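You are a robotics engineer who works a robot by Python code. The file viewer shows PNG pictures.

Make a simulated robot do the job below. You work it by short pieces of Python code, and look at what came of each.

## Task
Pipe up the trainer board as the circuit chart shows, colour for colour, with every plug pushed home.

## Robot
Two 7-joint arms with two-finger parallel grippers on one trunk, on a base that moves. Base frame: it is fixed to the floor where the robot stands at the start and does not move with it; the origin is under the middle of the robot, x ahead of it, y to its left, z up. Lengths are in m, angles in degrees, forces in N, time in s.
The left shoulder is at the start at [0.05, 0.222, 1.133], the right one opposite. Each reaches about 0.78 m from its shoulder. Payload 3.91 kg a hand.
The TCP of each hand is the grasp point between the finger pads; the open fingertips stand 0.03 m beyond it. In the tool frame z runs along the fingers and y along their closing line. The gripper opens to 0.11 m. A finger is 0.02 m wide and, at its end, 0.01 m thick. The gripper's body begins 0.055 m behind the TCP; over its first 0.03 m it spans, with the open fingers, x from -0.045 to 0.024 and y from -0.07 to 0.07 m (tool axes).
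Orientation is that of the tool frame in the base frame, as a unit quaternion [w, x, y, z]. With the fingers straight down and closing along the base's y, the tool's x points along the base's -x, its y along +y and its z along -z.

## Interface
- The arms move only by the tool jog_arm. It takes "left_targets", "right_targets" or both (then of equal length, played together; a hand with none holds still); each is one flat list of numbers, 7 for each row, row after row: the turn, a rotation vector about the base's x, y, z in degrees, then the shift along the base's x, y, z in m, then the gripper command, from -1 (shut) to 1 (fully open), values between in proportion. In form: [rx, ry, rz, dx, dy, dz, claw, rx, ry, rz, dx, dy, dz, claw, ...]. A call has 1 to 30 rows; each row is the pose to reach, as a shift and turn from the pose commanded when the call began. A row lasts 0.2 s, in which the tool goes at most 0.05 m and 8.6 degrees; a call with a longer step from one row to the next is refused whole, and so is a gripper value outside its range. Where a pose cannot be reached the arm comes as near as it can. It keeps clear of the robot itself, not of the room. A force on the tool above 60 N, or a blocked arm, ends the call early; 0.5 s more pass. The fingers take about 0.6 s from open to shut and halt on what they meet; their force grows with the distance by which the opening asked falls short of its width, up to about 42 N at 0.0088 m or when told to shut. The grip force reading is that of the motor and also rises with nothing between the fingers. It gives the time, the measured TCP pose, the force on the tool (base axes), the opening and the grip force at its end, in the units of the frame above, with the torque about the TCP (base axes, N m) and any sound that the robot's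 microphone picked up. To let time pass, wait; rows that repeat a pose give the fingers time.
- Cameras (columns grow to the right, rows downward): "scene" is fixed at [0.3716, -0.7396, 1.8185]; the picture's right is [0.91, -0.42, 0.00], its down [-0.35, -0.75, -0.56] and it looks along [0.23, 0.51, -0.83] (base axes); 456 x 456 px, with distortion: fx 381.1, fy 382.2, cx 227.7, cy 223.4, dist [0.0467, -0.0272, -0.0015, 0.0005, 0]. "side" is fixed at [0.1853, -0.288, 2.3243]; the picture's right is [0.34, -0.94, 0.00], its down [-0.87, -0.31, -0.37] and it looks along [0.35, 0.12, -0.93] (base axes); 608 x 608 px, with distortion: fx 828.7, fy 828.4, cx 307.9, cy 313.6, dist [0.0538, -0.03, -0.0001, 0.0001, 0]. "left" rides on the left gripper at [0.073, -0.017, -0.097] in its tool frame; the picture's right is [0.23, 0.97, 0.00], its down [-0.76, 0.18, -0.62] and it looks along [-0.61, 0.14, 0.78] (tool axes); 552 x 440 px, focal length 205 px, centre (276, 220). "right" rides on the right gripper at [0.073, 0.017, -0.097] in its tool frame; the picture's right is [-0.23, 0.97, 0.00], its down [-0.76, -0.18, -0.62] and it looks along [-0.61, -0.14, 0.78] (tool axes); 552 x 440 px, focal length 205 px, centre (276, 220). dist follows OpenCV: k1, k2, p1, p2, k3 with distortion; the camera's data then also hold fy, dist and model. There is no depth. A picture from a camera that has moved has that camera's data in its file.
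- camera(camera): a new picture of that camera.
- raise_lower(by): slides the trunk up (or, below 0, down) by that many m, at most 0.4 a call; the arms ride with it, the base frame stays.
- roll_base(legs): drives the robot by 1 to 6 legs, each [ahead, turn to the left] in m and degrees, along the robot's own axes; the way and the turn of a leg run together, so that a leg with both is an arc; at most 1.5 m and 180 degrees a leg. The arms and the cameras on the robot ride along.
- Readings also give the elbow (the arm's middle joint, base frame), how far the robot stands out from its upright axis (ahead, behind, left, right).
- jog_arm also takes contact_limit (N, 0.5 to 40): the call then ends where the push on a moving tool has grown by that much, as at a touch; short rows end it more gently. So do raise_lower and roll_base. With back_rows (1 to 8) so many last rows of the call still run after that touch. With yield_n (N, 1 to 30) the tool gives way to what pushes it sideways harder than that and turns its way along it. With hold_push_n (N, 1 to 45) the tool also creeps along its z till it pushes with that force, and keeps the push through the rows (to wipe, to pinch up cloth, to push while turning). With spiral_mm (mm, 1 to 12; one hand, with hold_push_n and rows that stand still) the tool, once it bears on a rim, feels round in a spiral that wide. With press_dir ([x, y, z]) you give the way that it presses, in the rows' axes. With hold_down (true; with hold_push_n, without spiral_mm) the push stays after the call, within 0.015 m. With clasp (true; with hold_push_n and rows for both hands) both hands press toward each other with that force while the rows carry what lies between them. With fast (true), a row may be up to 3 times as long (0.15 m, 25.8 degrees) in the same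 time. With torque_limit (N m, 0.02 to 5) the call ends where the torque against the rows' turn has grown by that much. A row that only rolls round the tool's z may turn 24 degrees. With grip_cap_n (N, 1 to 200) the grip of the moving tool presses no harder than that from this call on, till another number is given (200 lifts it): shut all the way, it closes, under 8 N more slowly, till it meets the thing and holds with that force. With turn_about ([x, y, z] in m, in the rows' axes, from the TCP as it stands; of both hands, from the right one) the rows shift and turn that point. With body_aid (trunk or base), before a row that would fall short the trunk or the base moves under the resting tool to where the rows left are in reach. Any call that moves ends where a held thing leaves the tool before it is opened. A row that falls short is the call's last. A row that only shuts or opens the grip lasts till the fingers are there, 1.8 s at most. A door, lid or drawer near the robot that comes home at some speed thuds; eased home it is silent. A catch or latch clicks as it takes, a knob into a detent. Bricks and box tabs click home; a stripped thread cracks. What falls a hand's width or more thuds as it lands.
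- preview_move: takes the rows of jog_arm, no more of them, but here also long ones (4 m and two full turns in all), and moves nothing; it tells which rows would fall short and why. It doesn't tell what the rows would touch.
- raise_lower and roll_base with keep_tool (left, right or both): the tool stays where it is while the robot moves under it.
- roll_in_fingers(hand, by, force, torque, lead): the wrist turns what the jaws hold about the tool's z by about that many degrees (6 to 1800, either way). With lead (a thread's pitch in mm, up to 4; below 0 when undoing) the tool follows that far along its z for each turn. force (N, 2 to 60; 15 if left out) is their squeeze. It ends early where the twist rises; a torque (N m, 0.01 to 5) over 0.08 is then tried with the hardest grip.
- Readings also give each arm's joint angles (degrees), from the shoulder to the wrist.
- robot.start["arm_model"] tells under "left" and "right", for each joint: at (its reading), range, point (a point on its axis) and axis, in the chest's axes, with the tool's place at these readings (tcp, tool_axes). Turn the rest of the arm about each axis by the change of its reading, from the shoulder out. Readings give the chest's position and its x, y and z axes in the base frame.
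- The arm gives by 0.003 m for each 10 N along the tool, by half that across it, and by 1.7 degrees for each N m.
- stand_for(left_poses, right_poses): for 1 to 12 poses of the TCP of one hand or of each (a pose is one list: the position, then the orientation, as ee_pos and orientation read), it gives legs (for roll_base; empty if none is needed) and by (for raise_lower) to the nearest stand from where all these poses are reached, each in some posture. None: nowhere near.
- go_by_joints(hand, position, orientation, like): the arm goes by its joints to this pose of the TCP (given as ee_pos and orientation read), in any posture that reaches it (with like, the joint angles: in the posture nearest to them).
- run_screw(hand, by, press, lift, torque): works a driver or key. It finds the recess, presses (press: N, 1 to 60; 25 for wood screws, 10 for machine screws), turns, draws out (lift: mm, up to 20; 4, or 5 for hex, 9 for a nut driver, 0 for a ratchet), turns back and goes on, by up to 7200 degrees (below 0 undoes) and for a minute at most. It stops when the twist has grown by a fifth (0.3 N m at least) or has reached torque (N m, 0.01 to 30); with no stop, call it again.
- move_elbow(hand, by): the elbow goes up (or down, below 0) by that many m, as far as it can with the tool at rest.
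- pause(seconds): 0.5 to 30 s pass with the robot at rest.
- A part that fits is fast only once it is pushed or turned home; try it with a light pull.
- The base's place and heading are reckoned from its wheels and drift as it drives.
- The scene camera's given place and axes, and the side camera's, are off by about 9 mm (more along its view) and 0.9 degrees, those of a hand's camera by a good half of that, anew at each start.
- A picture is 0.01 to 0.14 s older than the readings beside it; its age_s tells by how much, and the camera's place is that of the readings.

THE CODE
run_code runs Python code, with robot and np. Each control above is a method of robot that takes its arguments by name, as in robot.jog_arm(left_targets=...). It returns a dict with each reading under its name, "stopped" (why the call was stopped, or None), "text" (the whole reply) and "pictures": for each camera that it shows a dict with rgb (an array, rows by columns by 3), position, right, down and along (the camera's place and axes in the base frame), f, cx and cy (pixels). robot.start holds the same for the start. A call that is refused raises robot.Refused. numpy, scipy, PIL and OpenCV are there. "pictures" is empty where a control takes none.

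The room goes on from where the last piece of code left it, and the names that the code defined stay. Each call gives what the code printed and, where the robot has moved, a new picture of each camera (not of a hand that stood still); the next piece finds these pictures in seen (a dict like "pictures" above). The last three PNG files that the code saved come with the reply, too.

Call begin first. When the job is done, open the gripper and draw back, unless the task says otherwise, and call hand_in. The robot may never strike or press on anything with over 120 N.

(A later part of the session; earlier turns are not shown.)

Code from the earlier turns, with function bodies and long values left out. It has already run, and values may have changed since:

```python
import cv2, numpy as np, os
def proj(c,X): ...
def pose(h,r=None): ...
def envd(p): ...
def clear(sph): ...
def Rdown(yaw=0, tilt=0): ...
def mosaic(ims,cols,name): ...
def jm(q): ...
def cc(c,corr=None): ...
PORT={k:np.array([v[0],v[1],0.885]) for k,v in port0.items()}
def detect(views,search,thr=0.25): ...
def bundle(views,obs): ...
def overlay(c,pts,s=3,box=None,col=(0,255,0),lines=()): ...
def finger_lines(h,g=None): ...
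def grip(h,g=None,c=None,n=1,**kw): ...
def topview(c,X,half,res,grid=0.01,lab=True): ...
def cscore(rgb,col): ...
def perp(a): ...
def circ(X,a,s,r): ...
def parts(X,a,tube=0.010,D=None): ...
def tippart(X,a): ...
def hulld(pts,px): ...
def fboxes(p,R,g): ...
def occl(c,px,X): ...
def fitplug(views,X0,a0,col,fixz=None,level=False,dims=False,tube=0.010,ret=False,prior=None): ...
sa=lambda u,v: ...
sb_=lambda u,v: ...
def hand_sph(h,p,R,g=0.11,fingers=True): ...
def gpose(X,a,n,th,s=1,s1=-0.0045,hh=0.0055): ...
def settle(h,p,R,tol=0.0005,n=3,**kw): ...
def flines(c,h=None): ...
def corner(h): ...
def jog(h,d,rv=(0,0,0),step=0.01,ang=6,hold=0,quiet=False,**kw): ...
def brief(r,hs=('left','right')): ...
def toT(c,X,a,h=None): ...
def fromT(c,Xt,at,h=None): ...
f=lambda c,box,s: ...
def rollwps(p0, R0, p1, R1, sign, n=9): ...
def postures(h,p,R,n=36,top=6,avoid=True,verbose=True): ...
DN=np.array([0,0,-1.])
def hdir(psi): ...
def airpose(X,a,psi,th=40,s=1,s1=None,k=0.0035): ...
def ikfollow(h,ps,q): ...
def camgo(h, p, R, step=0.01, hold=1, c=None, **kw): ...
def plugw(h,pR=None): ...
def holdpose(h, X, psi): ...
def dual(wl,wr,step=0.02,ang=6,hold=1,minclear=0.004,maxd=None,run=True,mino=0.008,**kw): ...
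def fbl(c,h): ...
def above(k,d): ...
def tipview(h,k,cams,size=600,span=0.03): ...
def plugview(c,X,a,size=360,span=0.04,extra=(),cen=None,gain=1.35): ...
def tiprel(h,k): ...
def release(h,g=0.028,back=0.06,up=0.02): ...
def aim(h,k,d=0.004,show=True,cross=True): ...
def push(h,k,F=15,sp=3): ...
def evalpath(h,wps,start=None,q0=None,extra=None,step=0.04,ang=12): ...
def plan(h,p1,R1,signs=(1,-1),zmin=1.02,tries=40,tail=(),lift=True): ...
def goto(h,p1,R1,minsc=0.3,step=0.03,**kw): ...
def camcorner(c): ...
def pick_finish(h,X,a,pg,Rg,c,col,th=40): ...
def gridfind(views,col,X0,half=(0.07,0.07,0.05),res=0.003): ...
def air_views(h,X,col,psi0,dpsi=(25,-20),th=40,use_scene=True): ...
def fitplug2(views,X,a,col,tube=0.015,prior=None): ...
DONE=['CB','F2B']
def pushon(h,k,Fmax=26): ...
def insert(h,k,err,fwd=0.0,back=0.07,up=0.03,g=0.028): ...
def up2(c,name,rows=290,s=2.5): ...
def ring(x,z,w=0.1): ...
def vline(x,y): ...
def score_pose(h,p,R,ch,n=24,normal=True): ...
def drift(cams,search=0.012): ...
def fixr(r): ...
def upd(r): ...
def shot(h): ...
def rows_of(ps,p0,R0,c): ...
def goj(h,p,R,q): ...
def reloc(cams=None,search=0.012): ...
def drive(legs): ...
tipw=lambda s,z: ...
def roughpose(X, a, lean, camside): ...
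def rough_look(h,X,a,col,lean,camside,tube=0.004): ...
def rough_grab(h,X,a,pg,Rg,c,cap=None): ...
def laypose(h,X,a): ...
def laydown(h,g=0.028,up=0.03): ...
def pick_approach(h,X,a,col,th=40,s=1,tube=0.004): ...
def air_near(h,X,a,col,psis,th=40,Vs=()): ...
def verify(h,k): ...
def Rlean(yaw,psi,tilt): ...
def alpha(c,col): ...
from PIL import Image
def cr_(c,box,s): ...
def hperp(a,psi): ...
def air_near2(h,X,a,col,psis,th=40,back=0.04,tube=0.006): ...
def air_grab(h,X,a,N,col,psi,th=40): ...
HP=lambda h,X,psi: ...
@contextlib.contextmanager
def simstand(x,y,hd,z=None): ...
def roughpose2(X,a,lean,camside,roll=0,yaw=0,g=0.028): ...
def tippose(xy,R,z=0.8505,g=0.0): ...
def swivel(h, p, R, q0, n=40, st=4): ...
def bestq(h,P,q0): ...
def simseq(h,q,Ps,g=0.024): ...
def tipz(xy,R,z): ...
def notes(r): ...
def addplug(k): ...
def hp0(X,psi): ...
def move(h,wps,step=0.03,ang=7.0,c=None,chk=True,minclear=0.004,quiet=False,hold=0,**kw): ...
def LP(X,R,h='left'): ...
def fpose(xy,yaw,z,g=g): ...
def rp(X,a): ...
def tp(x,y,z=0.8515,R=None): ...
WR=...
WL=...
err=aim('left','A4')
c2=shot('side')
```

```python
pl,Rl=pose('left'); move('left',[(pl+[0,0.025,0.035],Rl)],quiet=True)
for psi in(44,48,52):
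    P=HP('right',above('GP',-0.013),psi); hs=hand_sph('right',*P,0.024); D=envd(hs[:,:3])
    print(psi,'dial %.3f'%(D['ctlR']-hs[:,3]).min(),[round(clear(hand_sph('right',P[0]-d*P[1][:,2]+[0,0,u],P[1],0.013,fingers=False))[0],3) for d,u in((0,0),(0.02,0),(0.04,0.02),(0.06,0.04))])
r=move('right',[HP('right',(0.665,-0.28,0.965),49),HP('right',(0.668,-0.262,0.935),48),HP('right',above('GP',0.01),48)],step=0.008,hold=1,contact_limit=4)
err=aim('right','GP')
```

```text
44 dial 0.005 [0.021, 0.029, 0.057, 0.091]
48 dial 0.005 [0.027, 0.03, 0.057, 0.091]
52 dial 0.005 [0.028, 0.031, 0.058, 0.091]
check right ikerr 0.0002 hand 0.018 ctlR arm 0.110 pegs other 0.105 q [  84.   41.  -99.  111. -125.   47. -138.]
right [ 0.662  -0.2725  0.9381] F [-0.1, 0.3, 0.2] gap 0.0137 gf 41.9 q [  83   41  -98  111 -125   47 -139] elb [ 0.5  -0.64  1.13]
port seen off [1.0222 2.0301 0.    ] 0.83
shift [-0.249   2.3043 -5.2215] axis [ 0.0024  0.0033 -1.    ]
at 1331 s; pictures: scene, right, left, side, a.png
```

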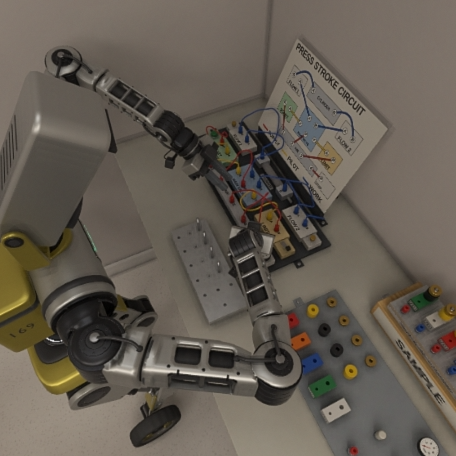

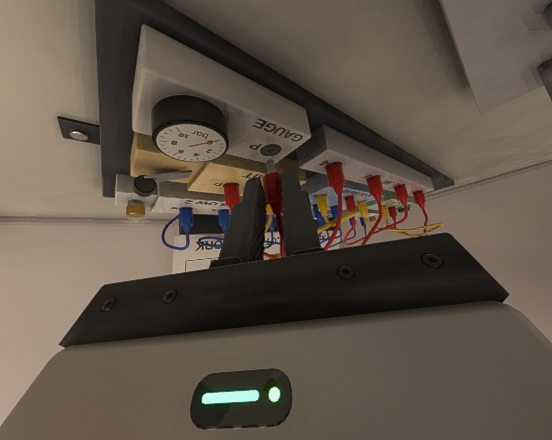

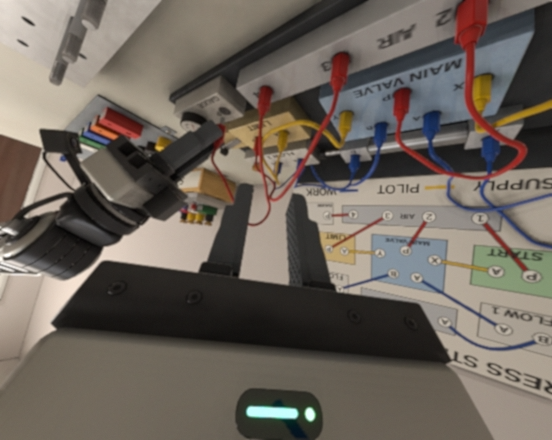

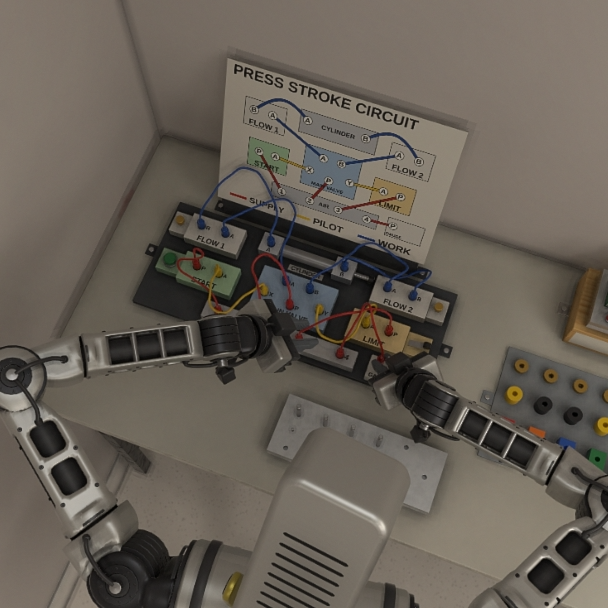

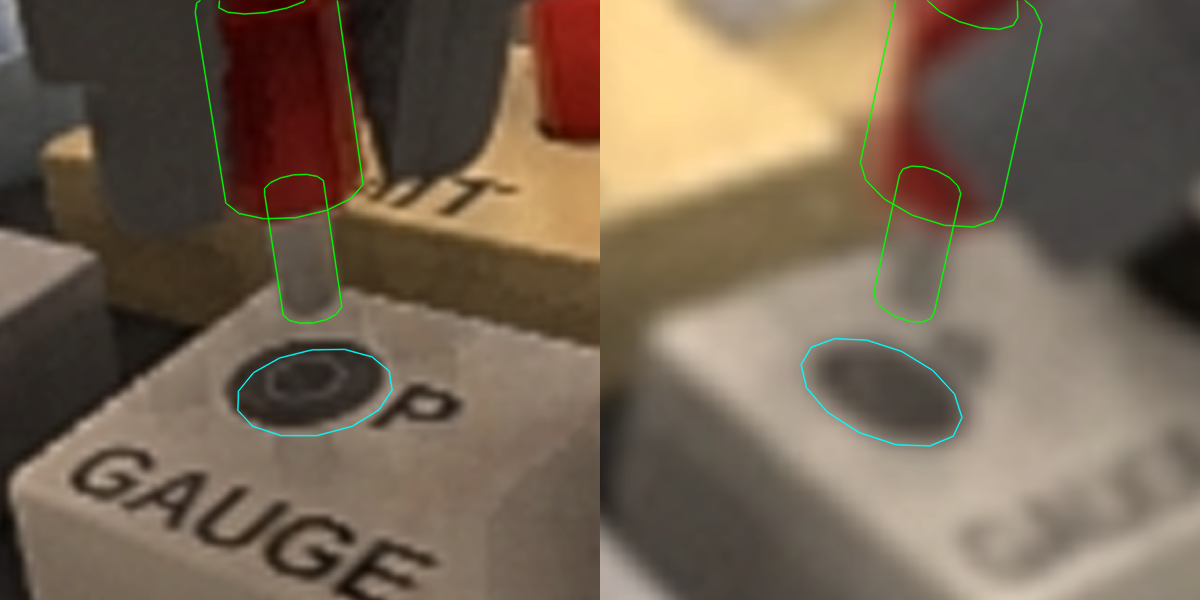

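```python
insert('right','GP',err,fwd=0.0,back=0.06,up=0.04,g=0.023); addplug('GP'); print(len(DONE),DONE)
```

```text
start [0.1664 2.004  2.3302]
NOTE ['the right tool went since the first touch: [-0.0014, -0.0013, -0.0069]', 'heard: snap', 'stopped in row 10 (right hand): it sank and bears again, or is held from two sides; the commanded pose is now the measured one']
after push [  0.5654   1.3902 -11.2079] [-1.2, 0.0, 2.3] 0.0137
verify GP: depth -11.2, pushed -11.3 at 15.6 N, pulled -11.3 at -4.9 N
20 ['CB', 'F2B', 'MB', 'F2A', 'F1B', 'CA', 'F1A', 'MA', 'MY', 'LA', 'SA', 'MX', 'SP', 'A1', 'MP', 'A2', 'LP', 'A3', 'A4', 'GP']
at 1346 s; pictures: scene, right, side
```

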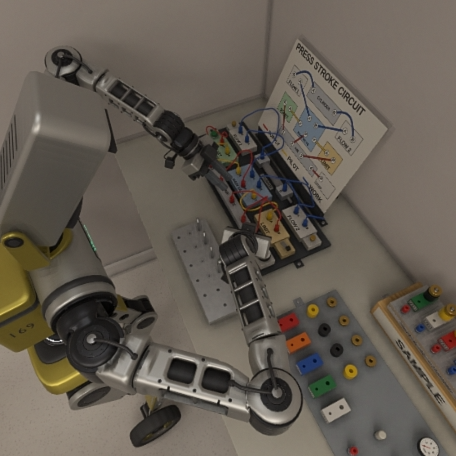

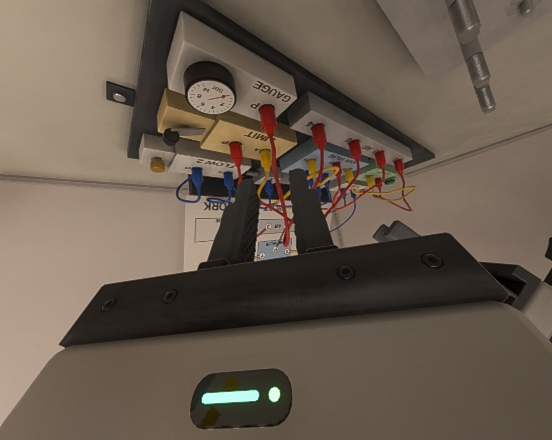

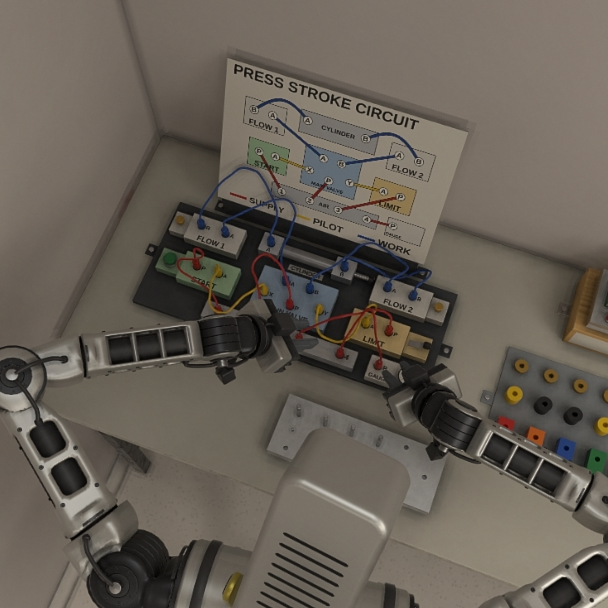

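```python
pl,Rl=pose('left'); move('left',[(pl+[-0.01,0.01,0.06],Rl),(np.array([0.62,0.0,1.12]),Rdown(-15,35)),(np.array([0.64,0.08,1.24]),Rdown(-10,35))],quiet=True)
pr_,Rr=pose('right'); move('right',[(pr_+[-0.005,-0.01,0.05],Rr)],quiet=True)
V=[]
for p_,yaw,t in[((0.70,-0.32,1.07),30,30),((0.68,-0.22,1.08),5,30),((0.67,-0.10,1.08),10,30),((0.66,-0.03,1.08),35,30)]:
    move('right',[(np.array(p_),Rdown(yaw,t))],step=0.025,hold=2,quiet=True); V.append(shot('right'))
def best(k):
    P=PORT[k]+[0,0,0.01]; L=[]
    for c in V:
        uv=proj(c,[P])[0]; ok=15<uv[0]<537 and 15<uv[1]<230 and not occl(c,proj(c,[P,P-[0,0,0.012],P+[0,0,0.01]]),P).any()
        L.append(np.linalg.norm(P-c['position'])+(0 if ok else 9))
    return V[int(np.argmin(L))]
ims=[]
for k in DONE:
    im=plugview(best(k),PORT[k]+[0,0,0.0102],DN,260,0.045).copy(); cv2.putText(im,k,(5,22),0,0.7,(255,255,0),2); ims.append(im)
mosaic(ims,5,'a.png')
```

```text
at 1356 s; pictures: scene, right, left, side, a.png
```

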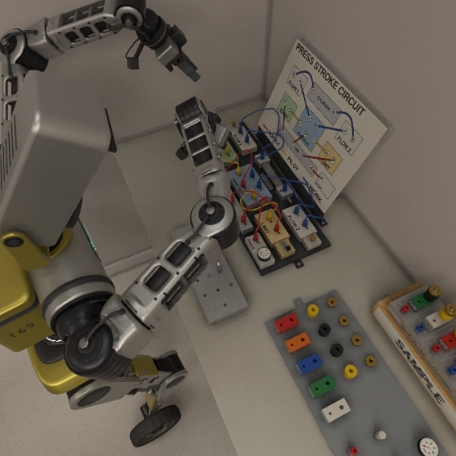

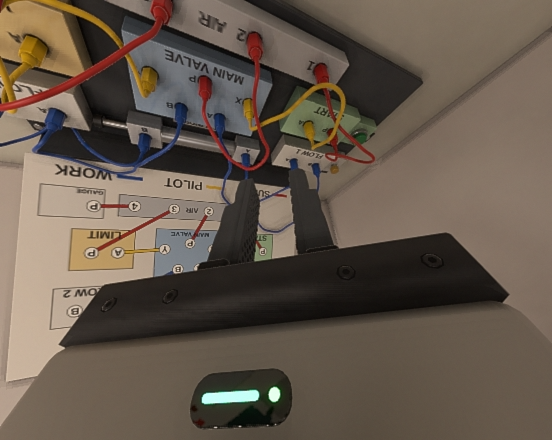

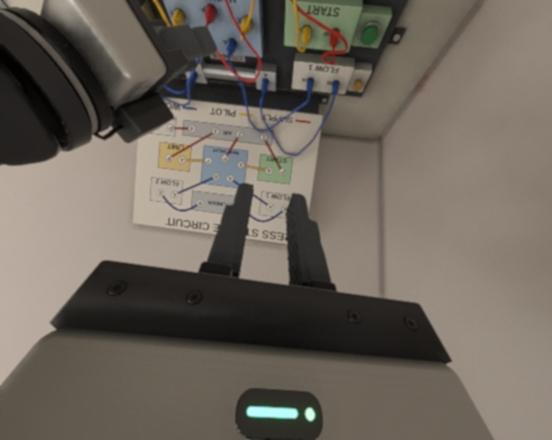

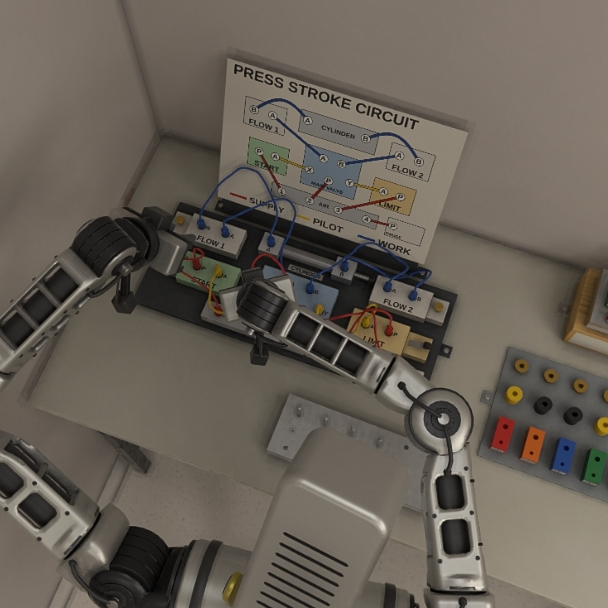

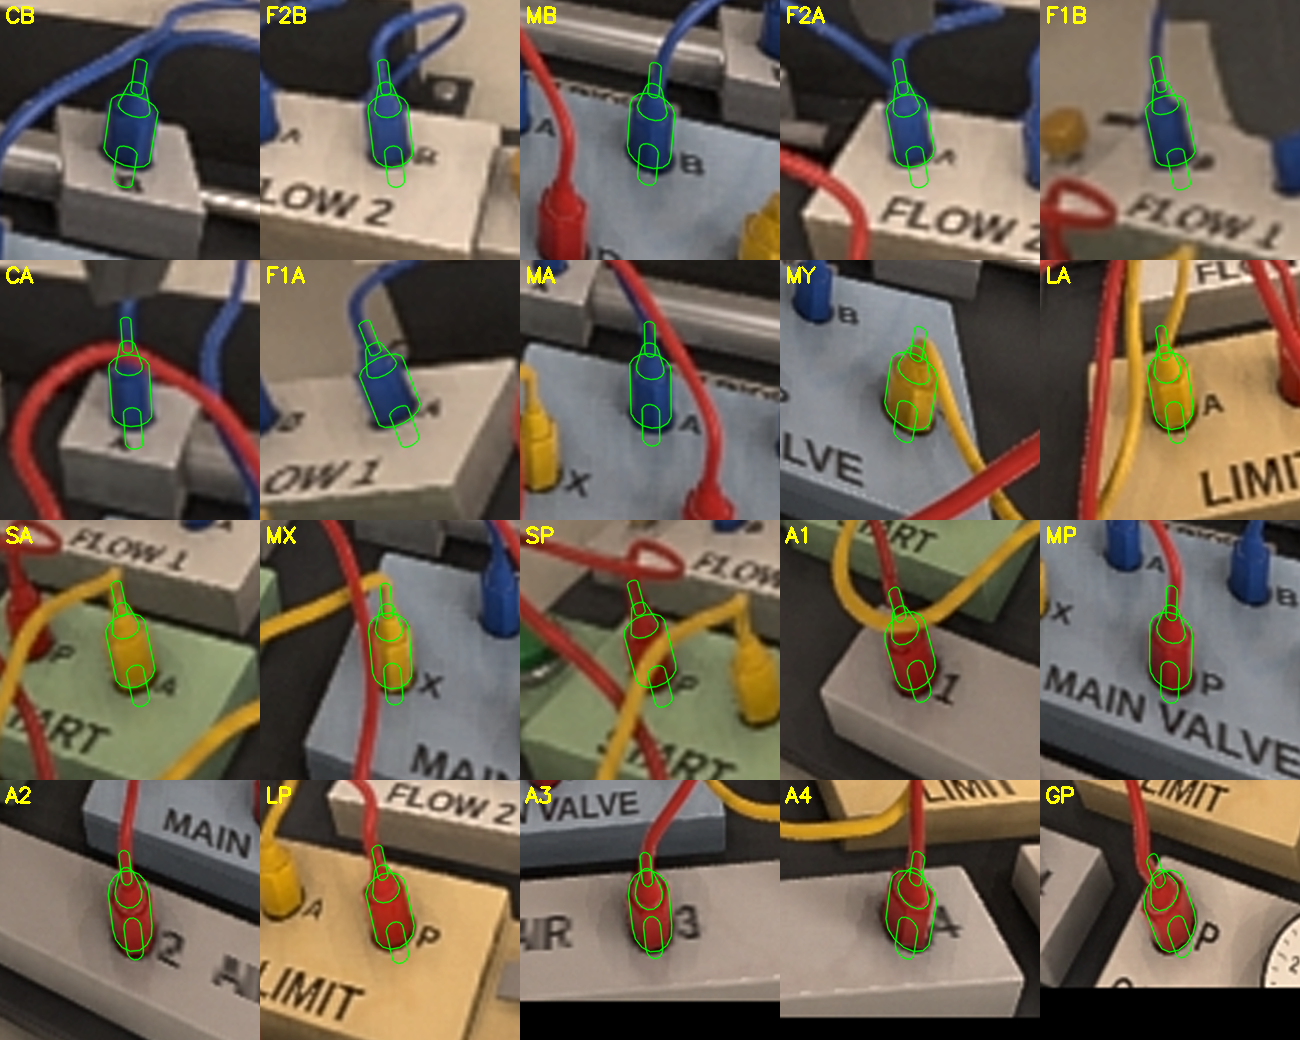

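```python
r = robot.pause(seconds=0.5)
print(r['text'])
```

```text
time_s: 1356.2
left_ee_pos: [0.6371, 0.0892, 1.2409]
left_orientation: [0.3, 0.081, 0.95, -0.026]
left_ft_force: [-0.4, 0.1, -0.7]
left_mean force: [0.02, 0.08, -0.5]
left_moment: [-0.03, 0.0, 0.0]
left_finger_gap: 0.026
left_grasp_force: 0.2
left_joint angles: [139.9, 57.3, -113.4, 93.2, -73.4, 74.5, -162.5]
left_elbow: [0.2798, 0.2162, 1.2946]
right_ee_pos: [0.6569, -0.0222, 1.0793]
right_orientation: [0.249, -0.295, 0.919, 0.078]
right_ft_force: [0.7, -0.2, 0.2]
right_mean force: [-0.13, 0.44, 0.28]
right_moment: [0.02, 0.0, 0.02]
right_finger_gap: 0.0233
right_grasp_force: 0.0
right_joint angles: [100.4, -12.9, -89.0, 60.6, -102.7, 73.1, -131.7]
right_elbow: [0.5148, -0.3604, 1.2205]
trunk travel left (down, up): [-0.409, 0.073]
robot x, y, heading: [0.1732, -0.2653, 7.2]
stands out: [0.545, 0.293, 0.531, 0.293]
chest position: [0.1709, -0.2645, 1.1681]
chest axes: [[0.9919, 0.127, 0.0], [-0.127, 0.9919, 0.0], [0.0, 0.0, 1.0]]
stops so far: 2
at 1356 s; pictures: scene, side
```

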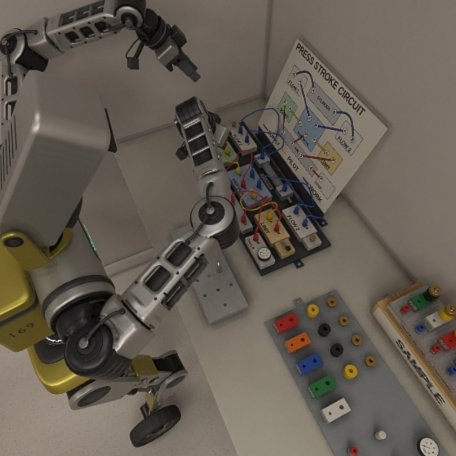

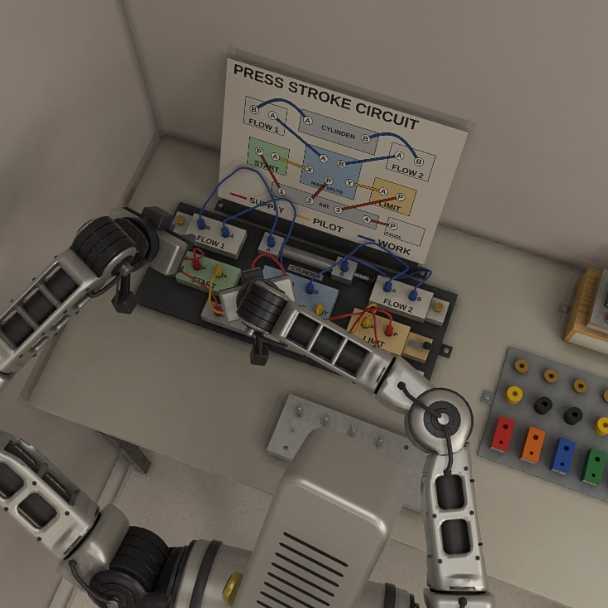

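```python
p,R=pose('right')
r=move('right',[(p+np.array([-0.01,-0.02,0.07]),R),(np.array([0.62,-0.38,1.2]),Rdown(20,35))])
grip('right',c=1); r=grip('left',c=1)
print(r['right_finger_gap'],r['left_finger_gap'],r['right_ee_pos'],r['left_ee_pos'],r.get('stopped'))
```

```text
check right ikerr 0.0000 hand 0.155 pA2 arm 0.225 pegs other 0.031 q [ 113.   51.  -76.  118.  -91.   91. -125.]
right [ 0.6213 -0.3821  1.1992] F [-0.8, 0.2, 0.0] gap 0.0233 gf 0.0 q [ 112   51  -76  118  -91   91 -126] elb [ 0.45 -0.68  1.25]
0.1101 0.1099 [ 0.6215 -0.3818  1.1992] [0.6395 0.0826 1.2409] None
at 1361 s; pictures: scene, right, left, side
```

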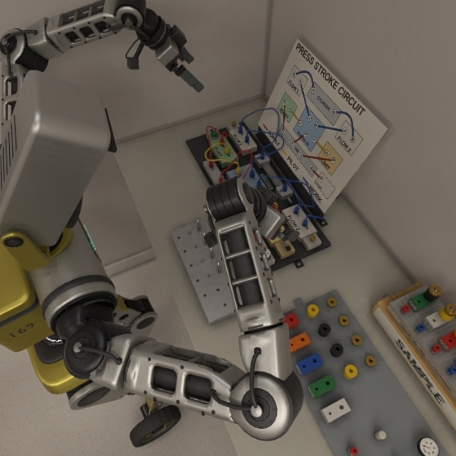

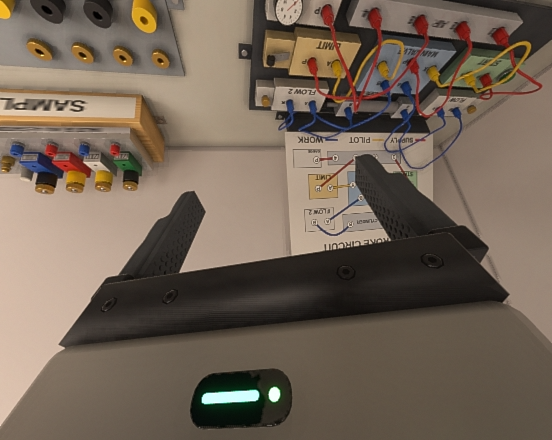

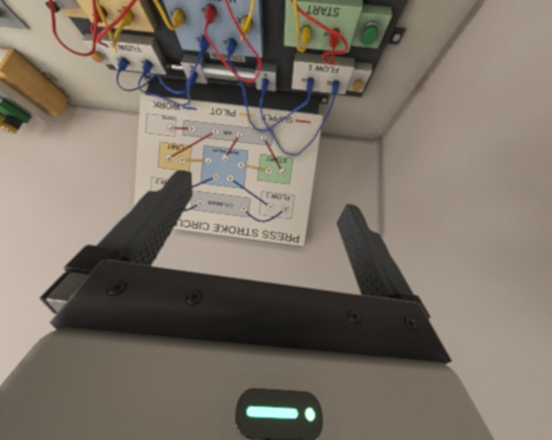

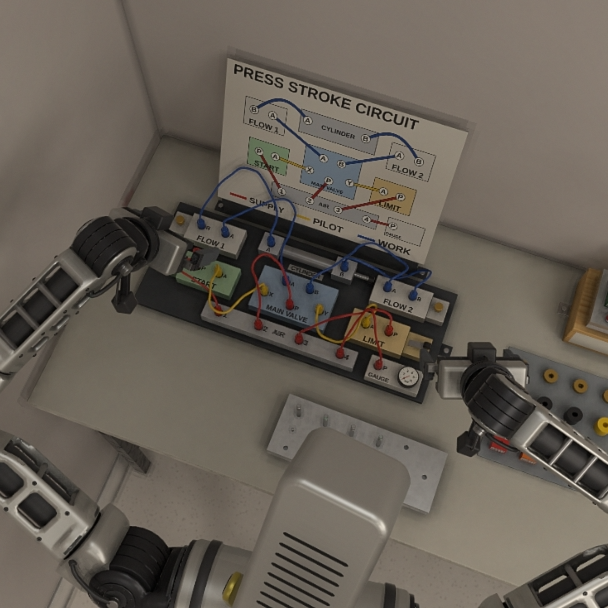

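```python
r=drive([[-0.18,0]])
print(r.get('stopped'), r['left_ee_pos'], r['right_ee_pos'])
from PIL import Image
im=robot.camera(camera='side')['pictures']['side']['rgb']
Image.fromarray(np.asarray(im).astype(np.uint8)).crop((130,40,480,420)).resize((1225,1330),Image.LANCZOS).save('final_side.png')
im=robot.camera(camera='scene')['pictures']['scene']['rgb']
Image.fromarray(np.asarray(im).astype(np.uint8)).crop((170,30,400,290)).resize((1150,1300),Image.LANCZOS).save('final_scene.png')
```

```text
[-0.008, -0.2925, 7.4] [0.549, 0.293, 0.531, 0.507] [-0.0089 -0.2894  1.1687]
None [0.4597 0.0619 1.2411] [ 0.4424 -0.4005  1.2013]
at 1363 s; pictures: scene, right, left, side, final_side.png, final_scene.png
```

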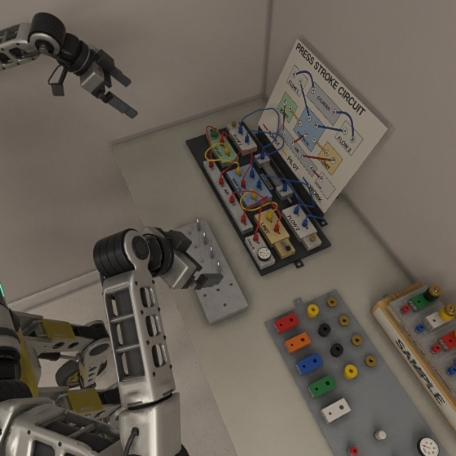

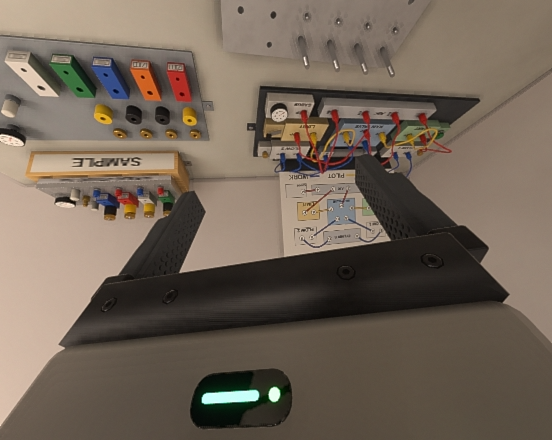

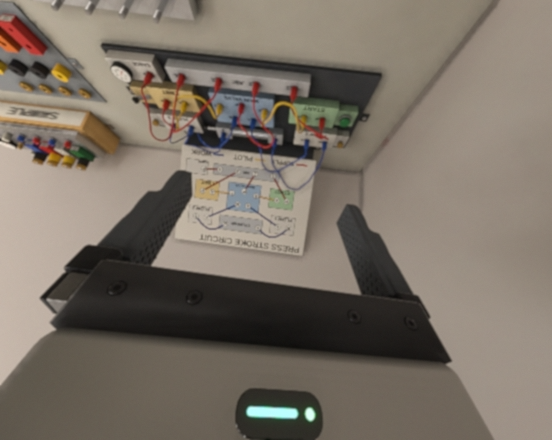

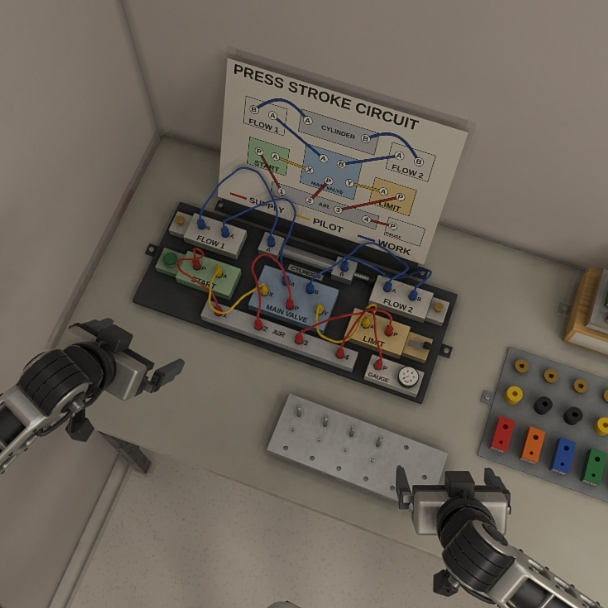

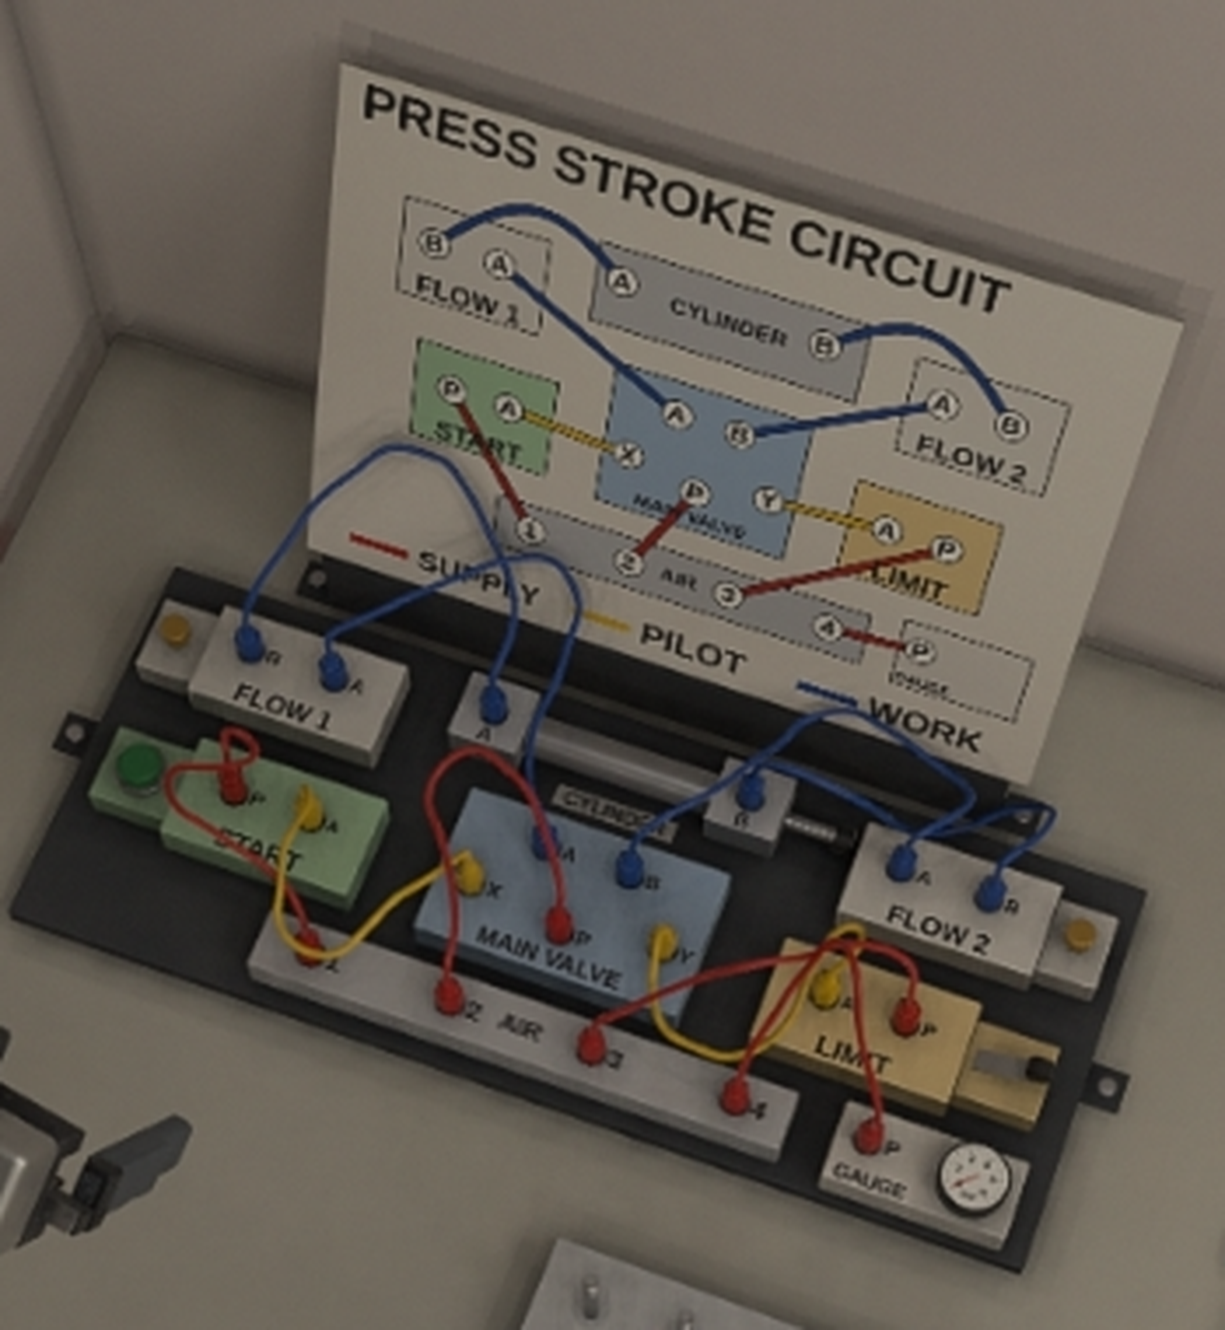

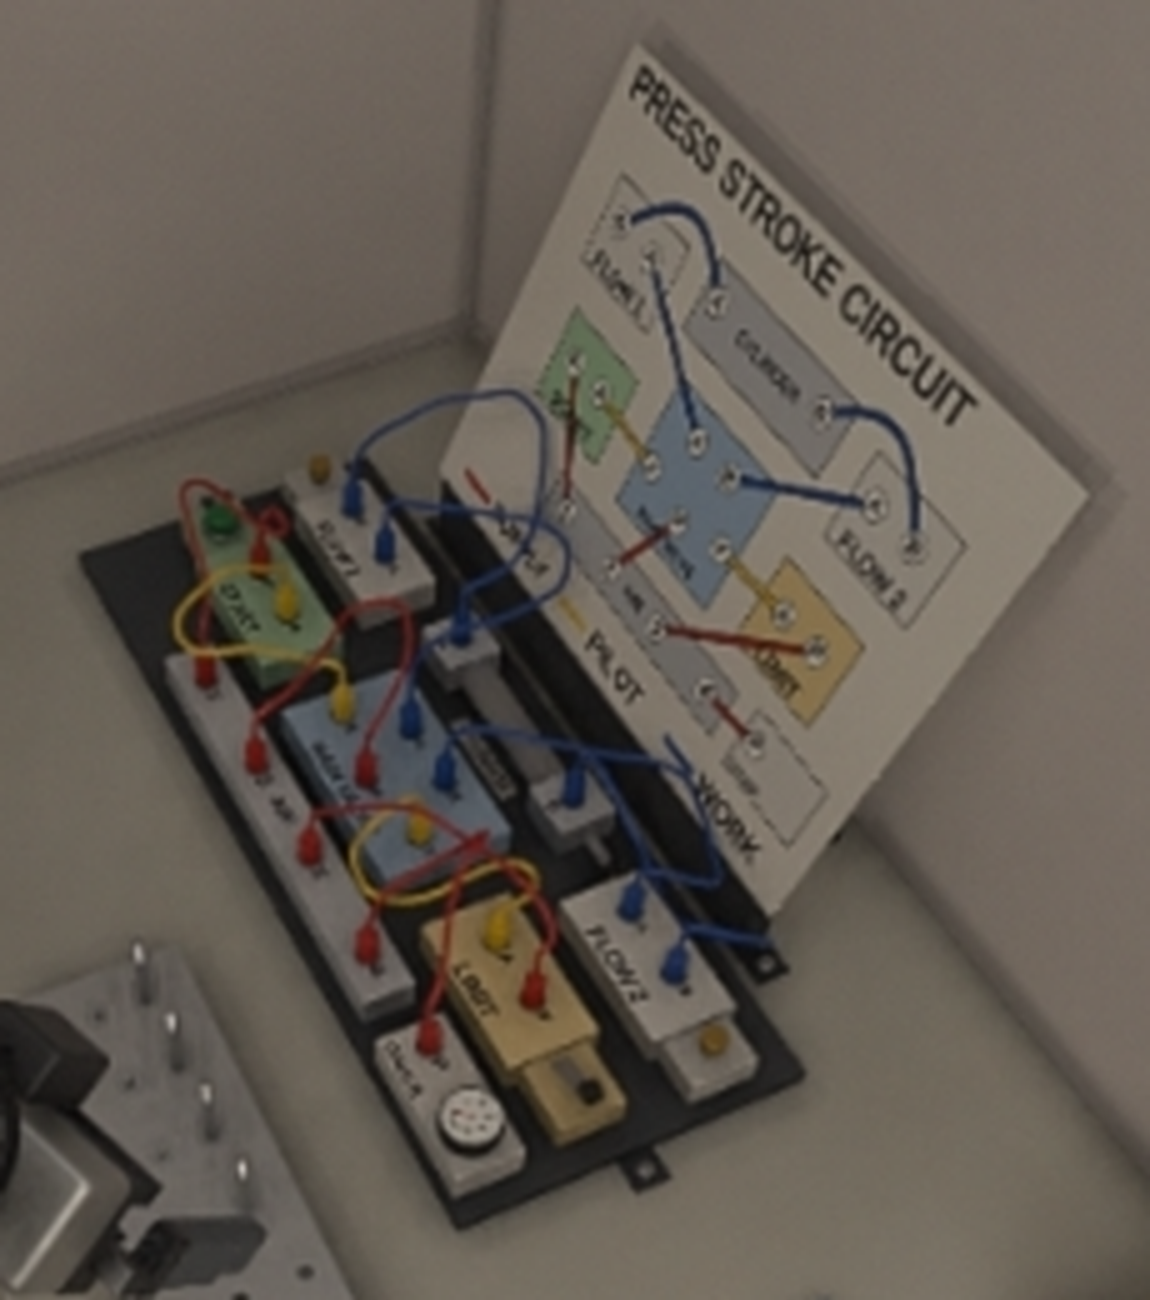

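Request:
hand_in()

```text
Handed in.
```

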